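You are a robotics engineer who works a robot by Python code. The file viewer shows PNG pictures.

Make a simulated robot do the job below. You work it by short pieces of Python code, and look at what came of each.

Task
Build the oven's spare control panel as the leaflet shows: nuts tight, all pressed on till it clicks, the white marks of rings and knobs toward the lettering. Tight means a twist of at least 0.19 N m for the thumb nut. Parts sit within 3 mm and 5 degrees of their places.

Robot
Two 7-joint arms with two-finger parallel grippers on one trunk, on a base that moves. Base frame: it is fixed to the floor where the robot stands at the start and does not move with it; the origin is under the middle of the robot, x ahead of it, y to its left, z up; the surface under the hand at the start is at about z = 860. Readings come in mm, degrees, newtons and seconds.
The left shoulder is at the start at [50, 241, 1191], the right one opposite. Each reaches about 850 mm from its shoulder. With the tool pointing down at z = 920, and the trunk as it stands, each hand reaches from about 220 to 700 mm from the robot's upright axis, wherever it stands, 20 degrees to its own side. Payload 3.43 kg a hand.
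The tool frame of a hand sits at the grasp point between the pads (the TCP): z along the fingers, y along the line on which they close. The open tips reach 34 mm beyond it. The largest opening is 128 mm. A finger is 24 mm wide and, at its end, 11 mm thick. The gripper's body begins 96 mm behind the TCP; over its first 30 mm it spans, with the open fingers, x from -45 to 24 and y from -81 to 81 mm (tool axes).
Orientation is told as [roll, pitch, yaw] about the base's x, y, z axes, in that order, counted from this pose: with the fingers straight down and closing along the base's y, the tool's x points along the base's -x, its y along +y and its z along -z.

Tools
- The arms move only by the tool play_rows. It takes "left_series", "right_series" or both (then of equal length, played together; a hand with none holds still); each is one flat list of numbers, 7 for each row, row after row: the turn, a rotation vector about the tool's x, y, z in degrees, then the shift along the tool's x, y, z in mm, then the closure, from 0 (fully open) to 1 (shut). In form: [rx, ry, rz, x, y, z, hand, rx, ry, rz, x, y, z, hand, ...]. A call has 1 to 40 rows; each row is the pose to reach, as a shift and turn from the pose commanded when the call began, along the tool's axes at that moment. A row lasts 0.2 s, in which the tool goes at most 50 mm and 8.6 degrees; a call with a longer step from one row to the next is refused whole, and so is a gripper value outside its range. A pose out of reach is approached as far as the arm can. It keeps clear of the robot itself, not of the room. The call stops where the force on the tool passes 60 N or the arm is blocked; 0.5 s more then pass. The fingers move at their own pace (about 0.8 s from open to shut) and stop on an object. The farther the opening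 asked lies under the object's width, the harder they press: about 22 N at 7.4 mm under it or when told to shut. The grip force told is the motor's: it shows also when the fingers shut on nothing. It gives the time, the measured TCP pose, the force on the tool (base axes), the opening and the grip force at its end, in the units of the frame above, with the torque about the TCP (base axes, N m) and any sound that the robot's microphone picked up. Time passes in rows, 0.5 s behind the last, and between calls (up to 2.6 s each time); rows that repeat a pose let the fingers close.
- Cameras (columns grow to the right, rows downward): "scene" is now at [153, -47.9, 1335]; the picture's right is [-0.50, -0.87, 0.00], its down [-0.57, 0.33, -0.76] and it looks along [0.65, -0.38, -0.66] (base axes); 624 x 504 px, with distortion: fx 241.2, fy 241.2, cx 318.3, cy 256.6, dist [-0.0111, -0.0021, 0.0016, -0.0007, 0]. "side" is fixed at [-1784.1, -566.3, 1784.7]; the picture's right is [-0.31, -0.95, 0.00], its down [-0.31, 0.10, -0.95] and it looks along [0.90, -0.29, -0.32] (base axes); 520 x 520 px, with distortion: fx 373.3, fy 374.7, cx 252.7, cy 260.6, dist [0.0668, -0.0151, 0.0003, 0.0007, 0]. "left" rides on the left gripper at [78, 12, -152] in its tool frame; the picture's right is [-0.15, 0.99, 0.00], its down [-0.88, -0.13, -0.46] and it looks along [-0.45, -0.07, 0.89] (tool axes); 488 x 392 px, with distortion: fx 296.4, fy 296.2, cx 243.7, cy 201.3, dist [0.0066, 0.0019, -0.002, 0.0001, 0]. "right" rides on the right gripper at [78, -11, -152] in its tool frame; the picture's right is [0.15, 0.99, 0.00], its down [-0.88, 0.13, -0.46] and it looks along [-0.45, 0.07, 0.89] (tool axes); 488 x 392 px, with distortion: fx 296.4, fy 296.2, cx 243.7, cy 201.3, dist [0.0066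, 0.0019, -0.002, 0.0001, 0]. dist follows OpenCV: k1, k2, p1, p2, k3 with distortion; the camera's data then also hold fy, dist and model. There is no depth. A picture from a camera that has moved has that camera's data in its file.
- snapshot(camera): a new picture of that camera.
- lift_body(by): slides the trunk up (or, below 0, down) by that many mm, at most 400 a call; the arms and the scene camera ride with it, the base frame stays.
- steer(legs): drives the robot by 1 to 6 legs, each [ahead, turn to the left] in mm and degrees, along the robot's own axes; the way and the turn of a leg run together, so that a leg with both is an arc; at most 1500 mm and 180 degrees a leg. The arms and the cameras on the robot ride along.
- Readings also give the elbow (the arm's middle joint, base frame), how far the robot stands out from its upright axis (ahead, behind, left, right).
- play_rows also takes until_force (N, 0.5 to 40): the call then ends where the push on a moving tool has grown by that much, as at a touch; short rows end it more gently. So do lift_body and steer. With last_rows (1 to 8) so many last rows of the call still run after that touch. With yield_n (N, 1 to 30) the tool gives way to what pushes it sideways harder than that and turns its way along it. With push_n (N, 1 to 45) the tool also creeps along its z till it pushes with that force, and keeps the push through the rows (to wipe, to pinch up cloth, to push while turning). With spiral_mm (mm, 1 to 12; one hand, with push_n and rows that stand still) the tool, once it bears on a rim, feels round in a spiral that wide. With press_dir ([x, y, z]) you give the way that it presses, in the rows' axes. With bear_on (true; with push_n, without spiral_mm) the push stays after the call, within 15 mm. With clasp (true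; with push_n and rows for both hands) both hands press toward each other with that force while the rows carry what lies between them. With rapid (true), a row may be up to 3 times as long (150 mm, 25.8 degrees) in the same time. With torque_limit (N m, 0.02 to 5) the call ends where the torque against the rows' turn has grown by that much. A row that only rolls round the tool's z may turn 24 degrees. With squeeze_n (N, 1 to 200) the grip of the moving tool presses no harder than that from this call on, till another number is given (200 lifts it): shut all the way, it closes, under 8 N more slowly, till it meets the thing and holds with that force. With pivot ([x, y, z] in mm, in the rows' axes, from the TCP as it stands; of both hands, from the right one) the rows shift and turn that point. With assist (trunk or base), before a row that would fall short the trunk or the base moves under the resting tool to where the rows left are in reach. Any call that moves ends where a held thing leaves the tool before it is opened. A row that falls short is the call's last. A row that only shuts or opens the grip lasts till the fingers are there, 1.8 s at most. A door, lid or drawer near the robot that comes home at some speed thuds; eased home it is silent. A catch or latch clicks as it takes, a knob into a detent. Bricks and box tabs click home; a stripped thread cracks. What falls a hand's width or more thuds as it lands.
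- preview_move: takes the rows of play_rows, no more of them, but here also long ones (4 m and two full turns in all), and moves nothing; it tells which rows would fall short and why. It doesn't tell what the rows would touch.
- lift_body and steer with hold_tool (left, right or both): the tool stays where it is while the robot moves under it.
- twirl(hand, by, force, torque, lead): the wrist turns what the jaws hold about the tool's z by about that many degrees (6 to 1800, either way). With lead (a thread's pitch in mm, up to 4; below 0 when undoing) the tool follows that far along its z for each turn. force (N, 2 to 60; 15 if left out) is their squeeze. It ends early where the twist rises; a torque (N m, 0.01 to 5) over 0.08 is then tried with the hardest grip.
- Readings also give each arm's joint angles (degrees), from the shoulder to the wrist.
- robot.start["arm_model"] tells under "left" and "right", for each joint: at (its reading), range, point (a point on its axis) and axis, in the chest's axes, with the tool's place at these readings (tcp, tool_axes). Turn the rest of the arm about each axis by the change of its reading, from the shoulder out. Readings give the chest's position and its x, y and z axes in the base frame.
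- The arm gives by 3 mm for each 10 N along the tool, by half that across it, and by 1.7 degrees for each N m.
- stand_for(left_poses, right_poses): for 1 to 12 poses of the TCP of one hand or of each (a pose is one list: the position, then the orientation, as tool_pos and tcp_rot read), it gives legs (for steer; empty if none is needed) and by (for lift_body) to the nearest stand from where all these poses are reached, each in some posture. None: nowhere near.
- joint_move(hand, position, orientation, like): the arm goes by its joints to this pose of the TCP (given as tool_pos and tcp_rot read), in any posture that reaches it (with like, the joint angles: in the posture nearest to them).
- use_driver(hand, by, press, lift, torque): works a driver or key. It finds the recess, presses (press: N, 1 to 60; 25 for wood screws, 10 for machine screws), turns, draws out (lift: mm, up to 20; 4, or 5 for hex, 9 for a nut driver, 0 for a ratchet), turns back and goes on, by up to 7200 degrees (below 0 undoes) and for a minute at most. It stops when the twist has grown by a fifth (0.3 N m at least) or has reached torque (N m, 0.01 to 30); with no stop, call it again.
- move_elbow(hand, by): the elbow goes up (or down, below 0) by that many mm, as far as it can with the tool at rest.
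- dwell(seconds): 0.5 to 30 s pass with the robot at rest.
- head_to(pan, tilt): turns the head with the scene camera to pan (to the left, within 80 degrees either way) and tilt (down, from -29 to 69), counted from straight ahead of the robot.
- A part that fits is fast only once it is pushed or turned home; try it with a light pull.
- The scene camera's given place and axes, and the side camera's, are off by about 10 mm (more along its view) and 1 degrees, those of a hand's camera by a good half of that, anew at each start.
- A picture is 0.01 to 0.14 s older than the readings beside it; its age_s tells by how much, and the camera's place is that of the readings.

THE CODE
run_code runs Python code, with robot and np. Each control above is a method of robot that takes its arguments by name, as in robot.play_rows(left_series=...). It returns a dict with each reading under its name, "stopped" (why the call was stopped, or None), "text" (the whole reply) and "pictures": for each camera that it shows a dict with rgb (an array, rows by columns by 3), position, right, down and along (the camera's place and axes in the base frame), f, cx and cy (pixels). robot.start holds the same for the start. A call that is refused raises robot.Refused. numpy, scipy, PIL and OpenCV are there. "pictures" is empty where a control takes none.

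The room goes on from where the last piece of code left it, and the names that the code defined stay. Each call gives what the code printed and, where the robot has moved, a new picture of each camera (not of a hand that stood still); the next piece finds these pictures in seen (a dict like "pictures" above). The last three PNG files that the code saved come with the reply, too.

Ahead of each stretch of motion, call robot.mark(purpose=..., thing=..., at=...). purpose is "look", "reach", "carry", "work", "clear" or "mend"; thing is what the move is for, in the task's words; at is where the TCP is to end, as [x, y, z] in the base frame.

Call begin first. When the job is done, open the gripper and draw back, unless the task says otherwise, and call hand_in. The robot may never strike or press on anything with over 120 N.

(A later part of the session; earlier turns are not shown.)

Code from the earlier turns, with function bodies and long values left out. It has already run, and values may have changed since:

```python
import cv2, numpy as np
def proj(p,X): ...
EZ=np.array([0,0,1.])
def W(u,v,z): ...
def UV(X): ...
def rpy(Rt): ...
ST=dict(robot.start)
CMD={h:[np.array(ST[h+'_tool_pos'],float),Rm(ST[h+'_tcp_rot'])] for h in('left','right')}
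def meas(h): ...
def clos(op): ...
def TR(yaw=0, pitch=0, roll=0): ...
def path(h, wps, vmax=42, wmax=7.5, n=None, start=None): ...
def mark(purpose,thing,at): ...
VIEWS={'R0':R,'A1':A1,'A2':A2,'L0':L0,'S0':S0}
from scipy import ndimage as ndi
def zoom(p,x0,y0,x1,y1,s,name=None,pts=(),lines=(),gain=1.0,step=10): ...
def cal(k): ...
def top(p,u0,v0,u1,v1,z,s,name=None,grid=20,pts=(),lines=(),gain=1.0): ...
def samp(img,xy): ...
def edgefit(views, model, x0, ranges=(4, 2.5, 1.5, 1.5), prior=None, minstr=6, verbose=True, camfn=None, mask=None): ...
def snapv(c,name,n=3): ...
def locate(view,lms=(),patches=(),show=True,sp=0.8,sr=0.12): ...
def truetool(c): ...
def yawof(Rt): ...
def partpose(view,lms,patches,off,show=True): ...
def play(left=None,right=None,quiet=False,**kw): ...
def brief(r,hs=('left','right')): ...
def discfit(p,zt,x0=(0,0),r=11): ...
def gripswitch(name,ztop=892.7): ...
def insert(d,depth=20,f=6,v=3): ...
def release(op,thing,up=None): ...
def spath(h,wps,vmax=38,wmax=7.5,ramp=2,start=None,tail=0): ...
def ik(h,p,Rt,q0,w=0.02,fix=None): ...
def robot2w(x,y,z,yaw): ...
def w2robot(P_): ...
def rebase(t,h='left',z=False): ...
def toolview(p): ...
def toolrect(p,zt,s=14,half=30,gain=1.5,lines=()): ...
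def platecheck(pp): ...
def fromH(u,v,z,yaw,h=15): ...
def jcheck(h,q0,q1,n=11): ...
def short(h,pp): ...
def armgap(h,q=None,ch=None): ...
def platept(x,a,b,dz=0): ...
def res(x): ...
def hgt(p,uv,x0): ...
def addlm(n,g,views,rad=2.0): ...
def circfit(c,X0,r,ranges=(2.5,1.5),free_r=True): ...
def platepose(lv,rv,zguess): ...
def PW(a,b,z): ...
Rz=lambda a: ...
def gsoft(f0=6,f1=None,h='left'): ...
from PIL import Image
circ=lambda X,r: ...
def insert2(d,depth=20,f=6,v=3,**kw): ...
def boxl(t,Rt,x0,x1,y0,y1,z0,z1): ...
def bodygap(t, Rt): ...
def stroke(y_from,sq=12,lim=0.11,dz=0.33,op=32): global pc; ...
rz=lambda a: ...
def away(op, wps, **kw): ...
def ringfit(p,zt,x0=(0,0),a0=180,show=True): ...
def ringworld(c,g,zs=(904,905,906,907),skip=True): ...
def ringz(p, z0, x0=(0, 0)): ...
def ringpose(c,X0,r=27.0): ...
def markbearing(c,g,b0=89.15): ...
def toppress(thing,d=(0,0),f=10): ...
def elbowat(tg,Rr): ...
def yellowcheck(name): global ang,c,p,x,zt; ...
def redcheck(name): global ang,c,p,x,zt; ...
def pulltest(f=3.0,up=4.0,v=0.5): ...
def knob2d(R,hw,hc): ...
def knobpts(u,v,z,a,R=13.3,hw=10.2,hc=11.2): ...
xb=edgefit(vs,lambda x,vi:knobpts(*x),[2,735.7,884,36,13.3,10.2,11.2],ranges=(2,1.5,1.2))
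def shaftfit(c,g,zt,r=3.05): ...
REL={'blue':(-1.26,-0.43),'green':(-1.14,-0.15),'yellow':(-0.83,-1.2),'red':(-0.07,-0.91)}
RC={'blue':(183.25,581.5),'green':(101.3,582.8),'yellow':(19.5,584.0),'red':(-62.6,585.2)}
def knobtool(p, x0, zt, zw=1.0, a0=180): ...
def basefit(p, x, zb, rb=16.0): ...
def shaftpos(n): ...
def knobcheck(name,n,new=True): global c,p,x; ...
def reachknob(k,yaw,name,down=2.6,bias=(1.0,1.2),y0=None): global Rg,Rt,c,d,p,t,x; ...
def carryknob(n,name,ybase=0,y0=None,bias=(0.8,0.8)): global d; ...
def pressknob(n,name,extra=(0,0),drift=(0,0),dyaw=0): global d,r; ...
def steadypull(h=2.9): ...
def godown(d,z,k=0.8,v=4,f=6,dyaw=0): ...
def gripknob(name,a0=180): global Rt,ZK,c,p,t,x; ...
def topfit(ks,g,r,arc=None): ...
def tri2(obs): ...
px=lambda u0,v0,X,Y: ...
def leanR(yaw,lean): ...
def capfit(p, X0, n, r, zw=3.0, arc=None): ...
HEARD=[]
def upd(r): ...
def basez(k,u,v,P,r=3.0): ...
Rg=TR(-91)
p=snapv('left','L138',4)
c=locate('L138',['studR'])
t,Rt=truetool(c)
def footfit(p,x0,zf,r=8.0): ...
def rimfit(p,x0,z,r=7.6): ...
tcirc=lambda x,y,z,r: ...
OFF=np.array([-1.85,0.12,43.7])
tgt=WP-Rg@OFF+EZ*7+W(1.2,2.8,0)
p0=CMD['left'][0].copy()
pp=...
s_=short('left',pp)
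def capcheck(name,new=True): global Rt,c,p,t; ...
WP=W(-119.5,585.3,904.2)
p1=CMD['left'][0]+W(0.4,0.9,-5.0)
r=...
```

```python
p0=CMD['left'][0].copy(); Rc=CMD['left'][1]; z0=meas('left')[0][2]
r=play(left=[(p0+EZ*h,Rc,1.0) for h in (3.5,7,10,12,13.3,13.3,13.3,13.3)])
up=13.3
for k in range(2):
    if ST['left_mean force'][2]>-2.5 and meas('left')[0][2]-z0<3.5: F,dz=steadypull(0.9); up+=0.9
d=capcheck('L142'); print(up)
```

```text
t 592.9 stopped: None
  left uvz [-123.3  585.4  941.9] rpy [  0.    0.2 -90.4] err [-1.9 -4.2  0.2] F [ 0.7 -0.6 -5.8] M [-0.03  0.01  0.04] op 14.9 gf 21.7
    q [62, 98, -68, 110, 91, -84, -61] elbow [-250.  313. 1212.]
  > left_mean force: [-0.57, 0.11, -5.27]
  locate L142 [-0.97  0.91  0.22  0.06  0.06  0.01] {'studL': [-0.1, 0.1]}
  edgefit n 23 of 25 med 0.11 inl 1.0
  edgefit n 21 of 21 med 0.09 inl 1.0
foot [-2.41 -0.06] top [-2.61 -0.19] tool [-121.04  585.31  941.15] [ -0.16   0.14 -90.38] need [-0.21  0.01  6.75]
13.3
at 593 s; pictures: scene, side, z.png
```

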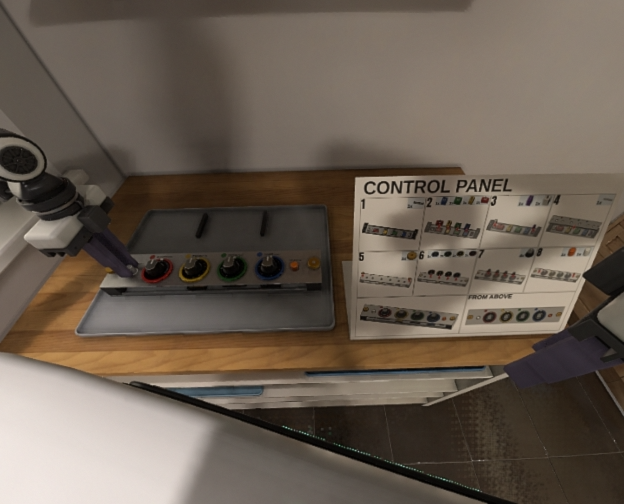

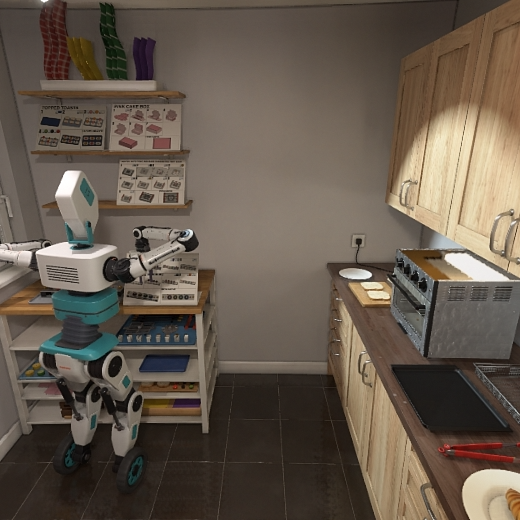

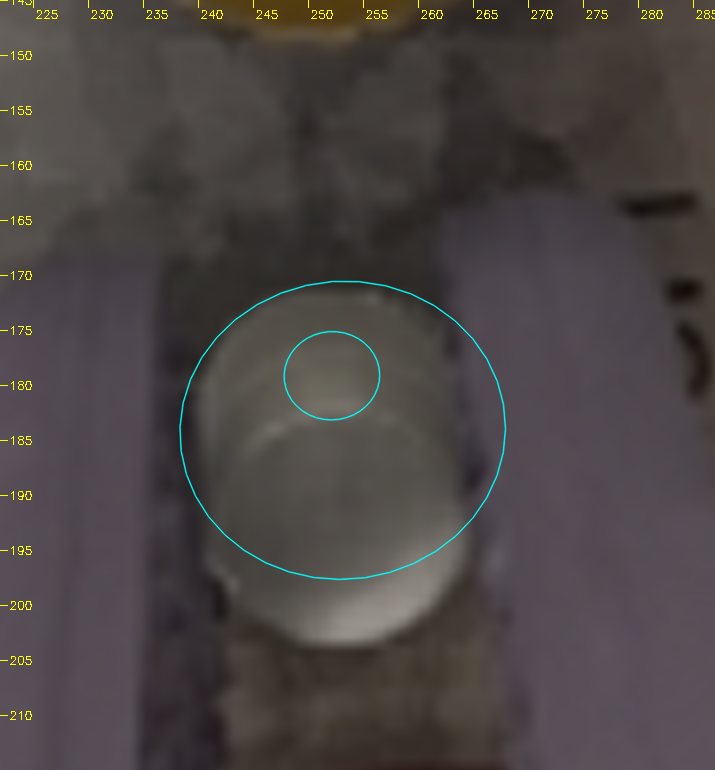

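```python
ph=CMD['left'][0].copy(); Rc=CMD['left'][1]; p0=ph-EZ*3.8; CMD['left'][0]=p0
end=W(55,520,1050)
pp=away(26,[(p0+EZ*30,Rc,clos(28)),(W(-85,568,1012),TR(-68),clos(55)),(W(10,533,1045),TR(-20),clos(100)),(end,TR(0),clos(120))],vmax=34,wmax=8.0,tail=1)
CMD['left'][0]=ph
s_=short('left',pp); print(s_); print([np.round(UV(a)).astype(int).tolist() for a,b,g in pp]); print(elbowat(end,TR(0)))
if 'every row' in s_[1]:
    mark('clear','white cap',end); r=play(left=[((p0+ph)/2,Rc,1.0),(p0,Rc,1.0)]+pp)
    p=snapv('left','L143',6); ps=snapv('scene','S12',4)
    c=locate('L143',['studL','studR','dR2','dY2','dG2','dB2','mB2','mG3','mY3'])
    top(c,-190,525,310,650,912,2.8,name='z.png',gain=1.3)
    zoom(ps,70,195,345,345,5,name='z2.png',gain=1.2)
```

```text
(17, 'every row is in reach')
[[-121, 590, 938], [-121, 590, 948], [-121, 590, 969], [-114, 585, 988], [-100, 576, 1002], [-85, 568, 1012], [-72, 562, 1019], [-58, 556, 1026], [-44, 551, 1032], [-28, 546, 1036], [-13, 540, 1040], [3, 535, 1044], [19, 530, 1046], [35, 525, 1048], [47, 522, 1049], [52, 521, 1050], [55, 520, 1050]]
([84, 78, -62, 130, 103, -107, 71], np.float64(0.0), [-209.0, 410.0, 1193.0])
t 597.7 stopped: None
  left uvz [  55.8  516.7 1051.9] rpy [0.3 0.1 0.4] err [ 0.8 -3.3  1.9] F [-0.2  2.1 -0.1] M [ 0.01  0.01 -0.03] op 123.0 gf 0.1
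    q [78, 77, -56, 131, 103, -109, 73] elbow [-208.  413. 1190.]
  locate L143 [ 0.26 -0.48  1.61 -0.06  0.02  0.2 ] {'studL': [-0.1, -0.5], 'studR': [-0.2, 0.1], 'dY2': [-0.6, 0.4], 'dG2': [0.3, -0.3], 'dB2': [0.5, -0.7], 'mG3': [0.4, 0.6], 'mY3': [-0.1, 0.2]}
at 598 s; pictures: scene, left, side, z.png, z2.png
```

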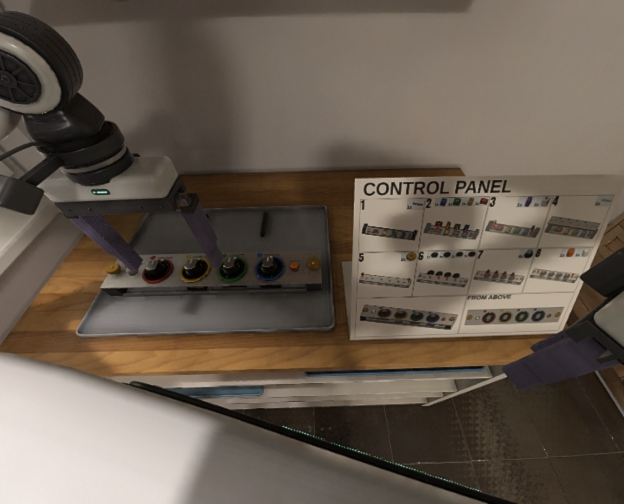

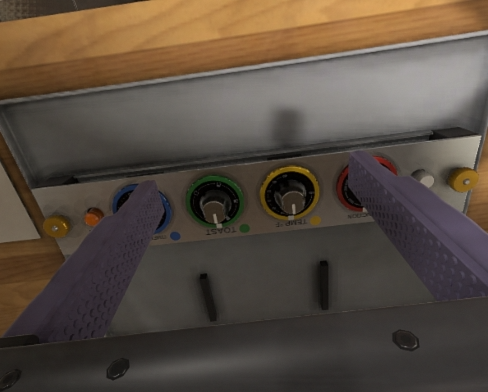

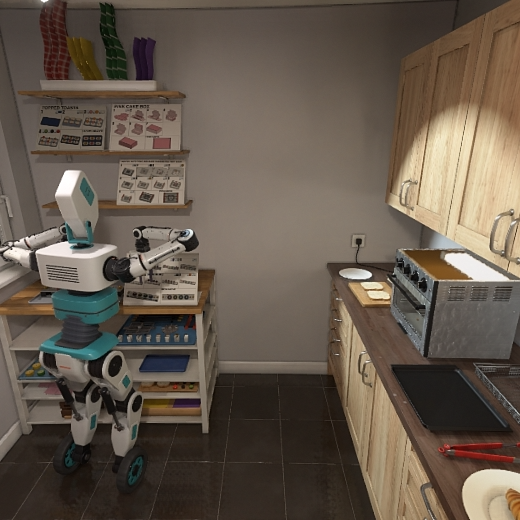

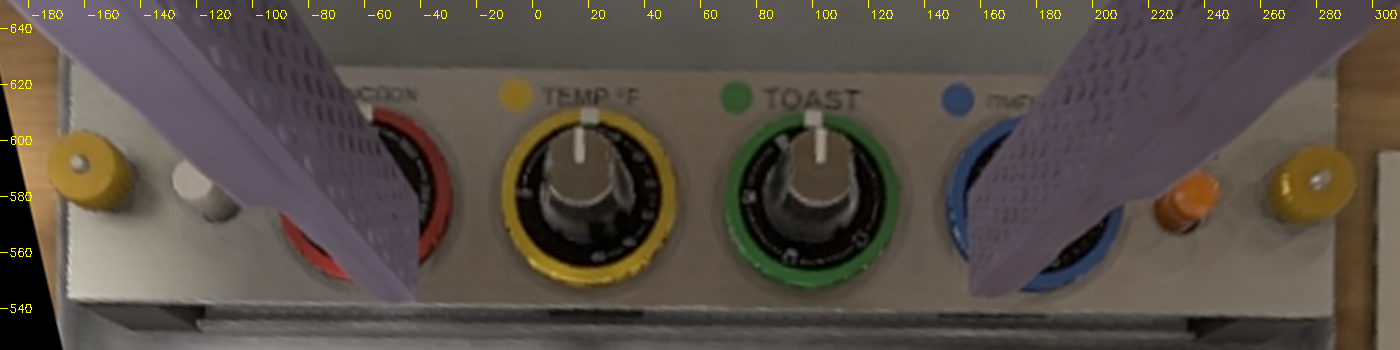

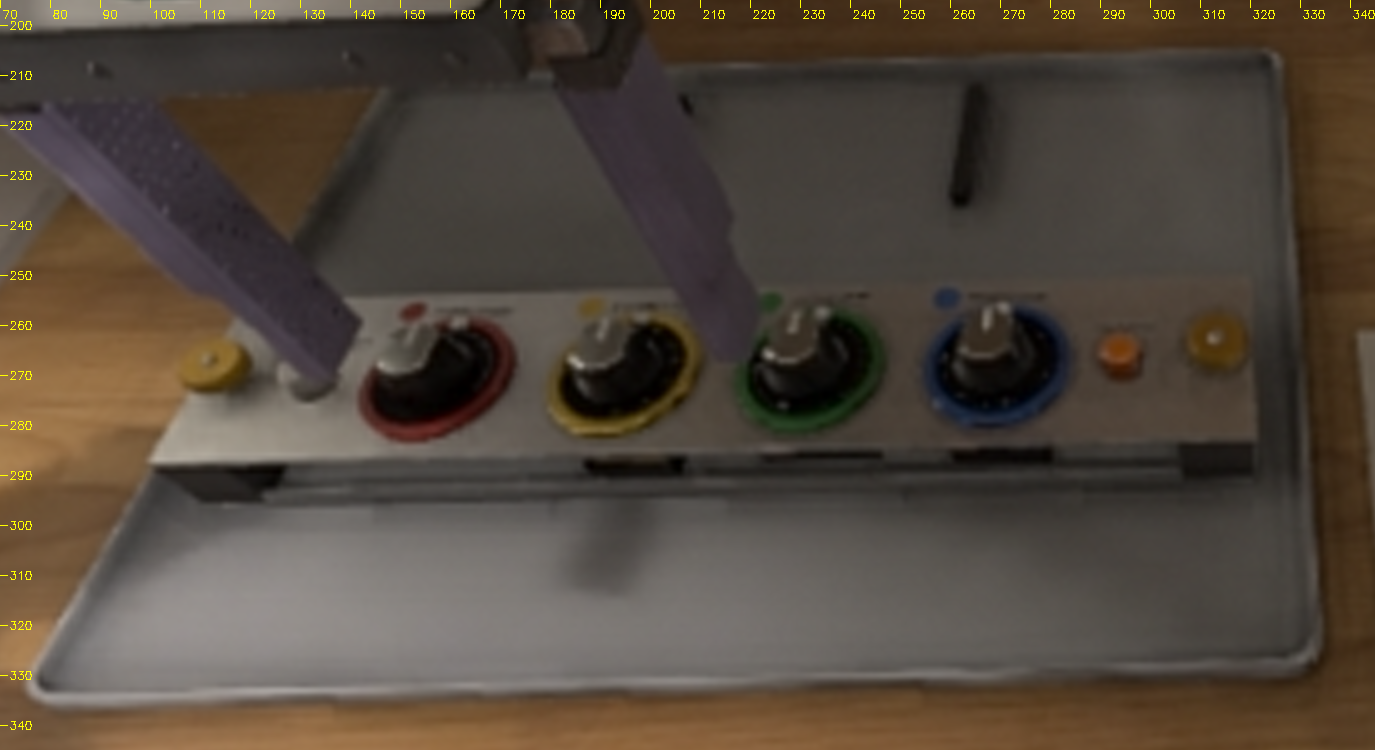

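```python
ims=[]
for n,ks in (('red',['L124','L122']),('yellow',['L143']),('green',['L143','L124']),('blue',['L136','L133'])):
    for k in ks:
        c_=cal(k); g=ringworld(c_,RC[n]); mb=markbearing(c_,[g[1],g[2],g[0]])
        kx=edgefit([c_],lambda x,vi:knobpts(*x,*xb[4:]),[g[1]+REL[n][0],g[2]+REL[n][1],g[0]+20.6,89.2],ranges=(2,1.5,1.2),prior=lambda x:[(x[2]-g[0]-20.6)*1.0],verbose=False)
        print(n,k,'ring z,u,v',np.round(g,1),'ring mark',mb,'knob off',np.round(kx[:2]-g[1:],1),'knob mark',round(kx[3],1))
    c_=cal(ks[0]); ims.append(top(c_,RC[n][0]-20,RC[n][1]-20,RC[n][0]+20,RC[n][1]+20,926.3,8,gain=1.4,grid=10))
Image.fromarray(np.hstack(ims)).save('z.png')
c_=cal('L143')
for nm,g in (('L',W(-160.3,590,913.5)),('R',W(279.2,584.5,913.5))): print(nm,np.round(circfit(c_,g,12.2),1))
print(HEARD)
```

```text
red L124 ring z,u,v [905.3 -62.9 585.5] ring mark 89.3 knob off [-0.7 -1.2] knob mark 93.6
red L122 ring z,u,v [905.3 -62.9 585.5] ring mark 89.0 knob off [-0.7 -1.2] knob mark 92.9
yellow L143 ring z,u,v [904.4  19.2 584.4] ring mark 90.7 knob off [-0.8 -1.2] knob mark 89.9
green L143 ring z,u,v [905.3 101.2 582.8] ring mark 87.7 knob off [-1.3 -0.2] knob mark 86.5
green L124 ring z,u,v [905.6 101.1 583.2] ring mark 89.3 knob off [-0.8 -0.3] knob mark 88.3
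blue L136 ring z,u,v [906.2 182.9 581.3] ring mark 92.2 knob off [-0.9 -0.5] knob mark 87.7
blue L133 ring z,u,v [905.8 182.9 581.3] ring mark 90.5 knob off [-0.9 -0.4] knob mark 88.4
L [-160.1  590.5   12.1]
R [279.5 584.6  12.9]
[(570.7, 'heard: snap'), (591.2, 'heard: snap')]
at 598 s; pictures: z.png
```

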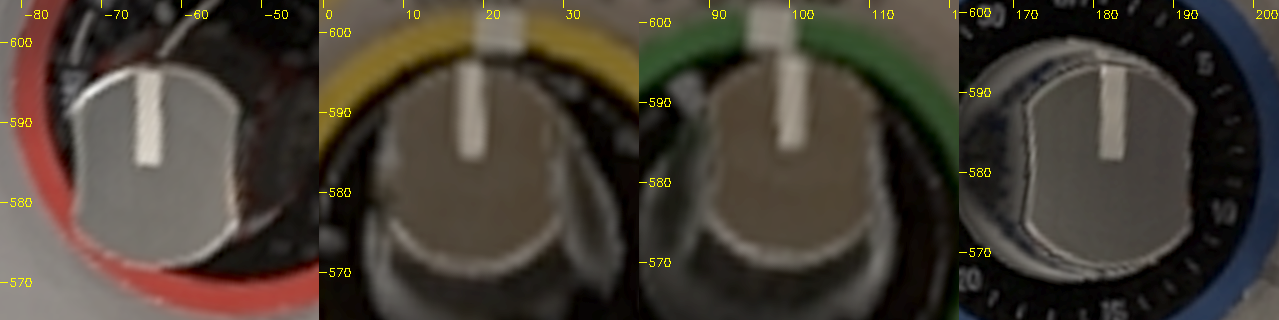

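```python
def baraxis(k,n,z=926.3):
    c_=cal(k); g=np.array(RC[n])+REL[n]; us=np.arange(-4,4.01,0.1); vs=np.arange(3,11.1,0.5); cs=[]
    for v in vs:
        uv=proj(c_,np.array([W(g[0]+u,g[1]+v,z) for u in us])); w=samp(c_['rgb'].astype(float),uv).mean(1)
        gr=ndi.gaussian_filter1d(w,3,order=1); cs.append((us[gr.argmax()]+us[gr.argmin()])/2)
    return round(90-np.degrees(np.arctan(np.polyfit(vs,cs,1)[0])),1)
for n,ks in (('red',['L122','L123','L124','L139','L140','L141']),('yellow',['L143']),('green',['L143','L124','L119']),('blue',['L136','L133','L114'])):
    print(n,[baraxis(k,n) for k in ks])
ims=[top(cal(k),-82,565,-44,603,926.3,9,gain=1.3,grid=10) for k in ('L122','L124','L140','L141')]
Image.fromarray(np.hstack(ims)).save('z.png')
```

```text
red [np.float64(90.7), np.float64(89.7), np.float64(90.3), np.float64(98.4), np.float64(105.7), np.float64(88.6)]
yellow [np.float64(91.5)]
green [np.float64(88.9), np.float64(92.5), np.float64(90.2)]
blue [np.float64(89.1), np.float64(89.3), np.float64(88.2)]
at 598 s; pictures: z.png
```

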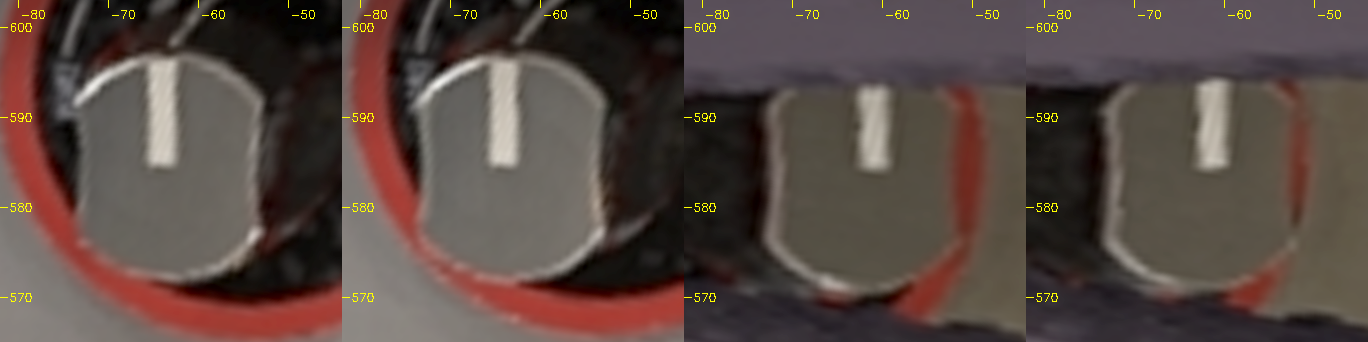

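```python
def relray(k,n,zs=(904,905,906,907,908)):
    c_=cal(k); g=ringworld(c_,RC[n],zs)
    best=None
    for du in (-1.5,0,1.5):
        kx=edgefit([c_],lambda x,vi:knobpts(x[0],x[1],g[0]+20.6,x[2],*xb[4:]),[g[1]+REL[n][0]+du,g[2]+REL[n][1],89.2],ranges=(3,2,1.5,1.2),verbose=False)
        best=kx if best is None else (best+kx)/2 if np.hypot(*(best[:2]-kx[:2]))<0.5 else kx
    dv=UV(W(best[0],best[1],g[0]+20.6)-c_['position']); return best[:2]-g[1:],dv[:2]/-dv[2],g
for n,ks in (('red',['L122','L124','L139','L140','L142']),('green',['L143','L124','L119']),('blue',['L136','L114','L113'])):
    A=[];b=[]
    for k in ks:
        e,sl,g=relray(k,n); print(n,k,np.round(e,2),np.round(sl,2),np.round(g,1))
        A+=[[1,0,sl[0]],[0,1,sl[1]]]; b+=list(e)
    s=np.linalg.lstsq(np.array(A),np.array(b),rcond=None)[0]; print('  ->',n,'offset',np.round(s[:2],2),'top above ring',round(20.6+s[2],2))
```

```text
red L122 [-0.73 -1.16] [-0.47 -0.42] [905.3 -62.9 585.5]
red L124 [-0.15 -1.16] [-0.53 -0.45] [905.3 -62.9 585.5]
red L139 [-0.71 -1.37] [ 0.79 -0.03] [905.3 -61.3 584.6]
red L140 [-0.96  0.26] [ 0.81 -0.04] [906.1 -61.4 583.1]
red L142 [ 0.41 -1.68] [ 0.87 -0.05] [905.1 -62.2 584.8]
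  -> red offset [-0.45 -1.01] top above ring 20.68
green L143 [-1.23 -0.11] [0.18 0.53] [905.3 101.2 582.8]
green L124 [-0.78 -0.27] [ 0.42 -0.46] [905.6 101.1 583.2]
green L119 [-0.49 -0.02] [0.98 0.44] [904.8 101.9 583.2]
  -> green offset [-1.06 -0.21] top above ring 21.04
blue L136 [-0.93 -0.45] [ 0.31 -0.05] [906.2 182.9 581.3]
blue L114 [-0.88 -0.23] [0.51 0.46] [905.3 183.2 581.7]
blue L113 [-0.98 -0.37] [0.47 0.41] [904.9 183.1 581.6]
  -> blue offset [-1.06 -0.43] top above ring 20.9
at 598 s; pictures: none, as the robot has not moved
```

Request:
hand_in()

```text
Handed in.
```

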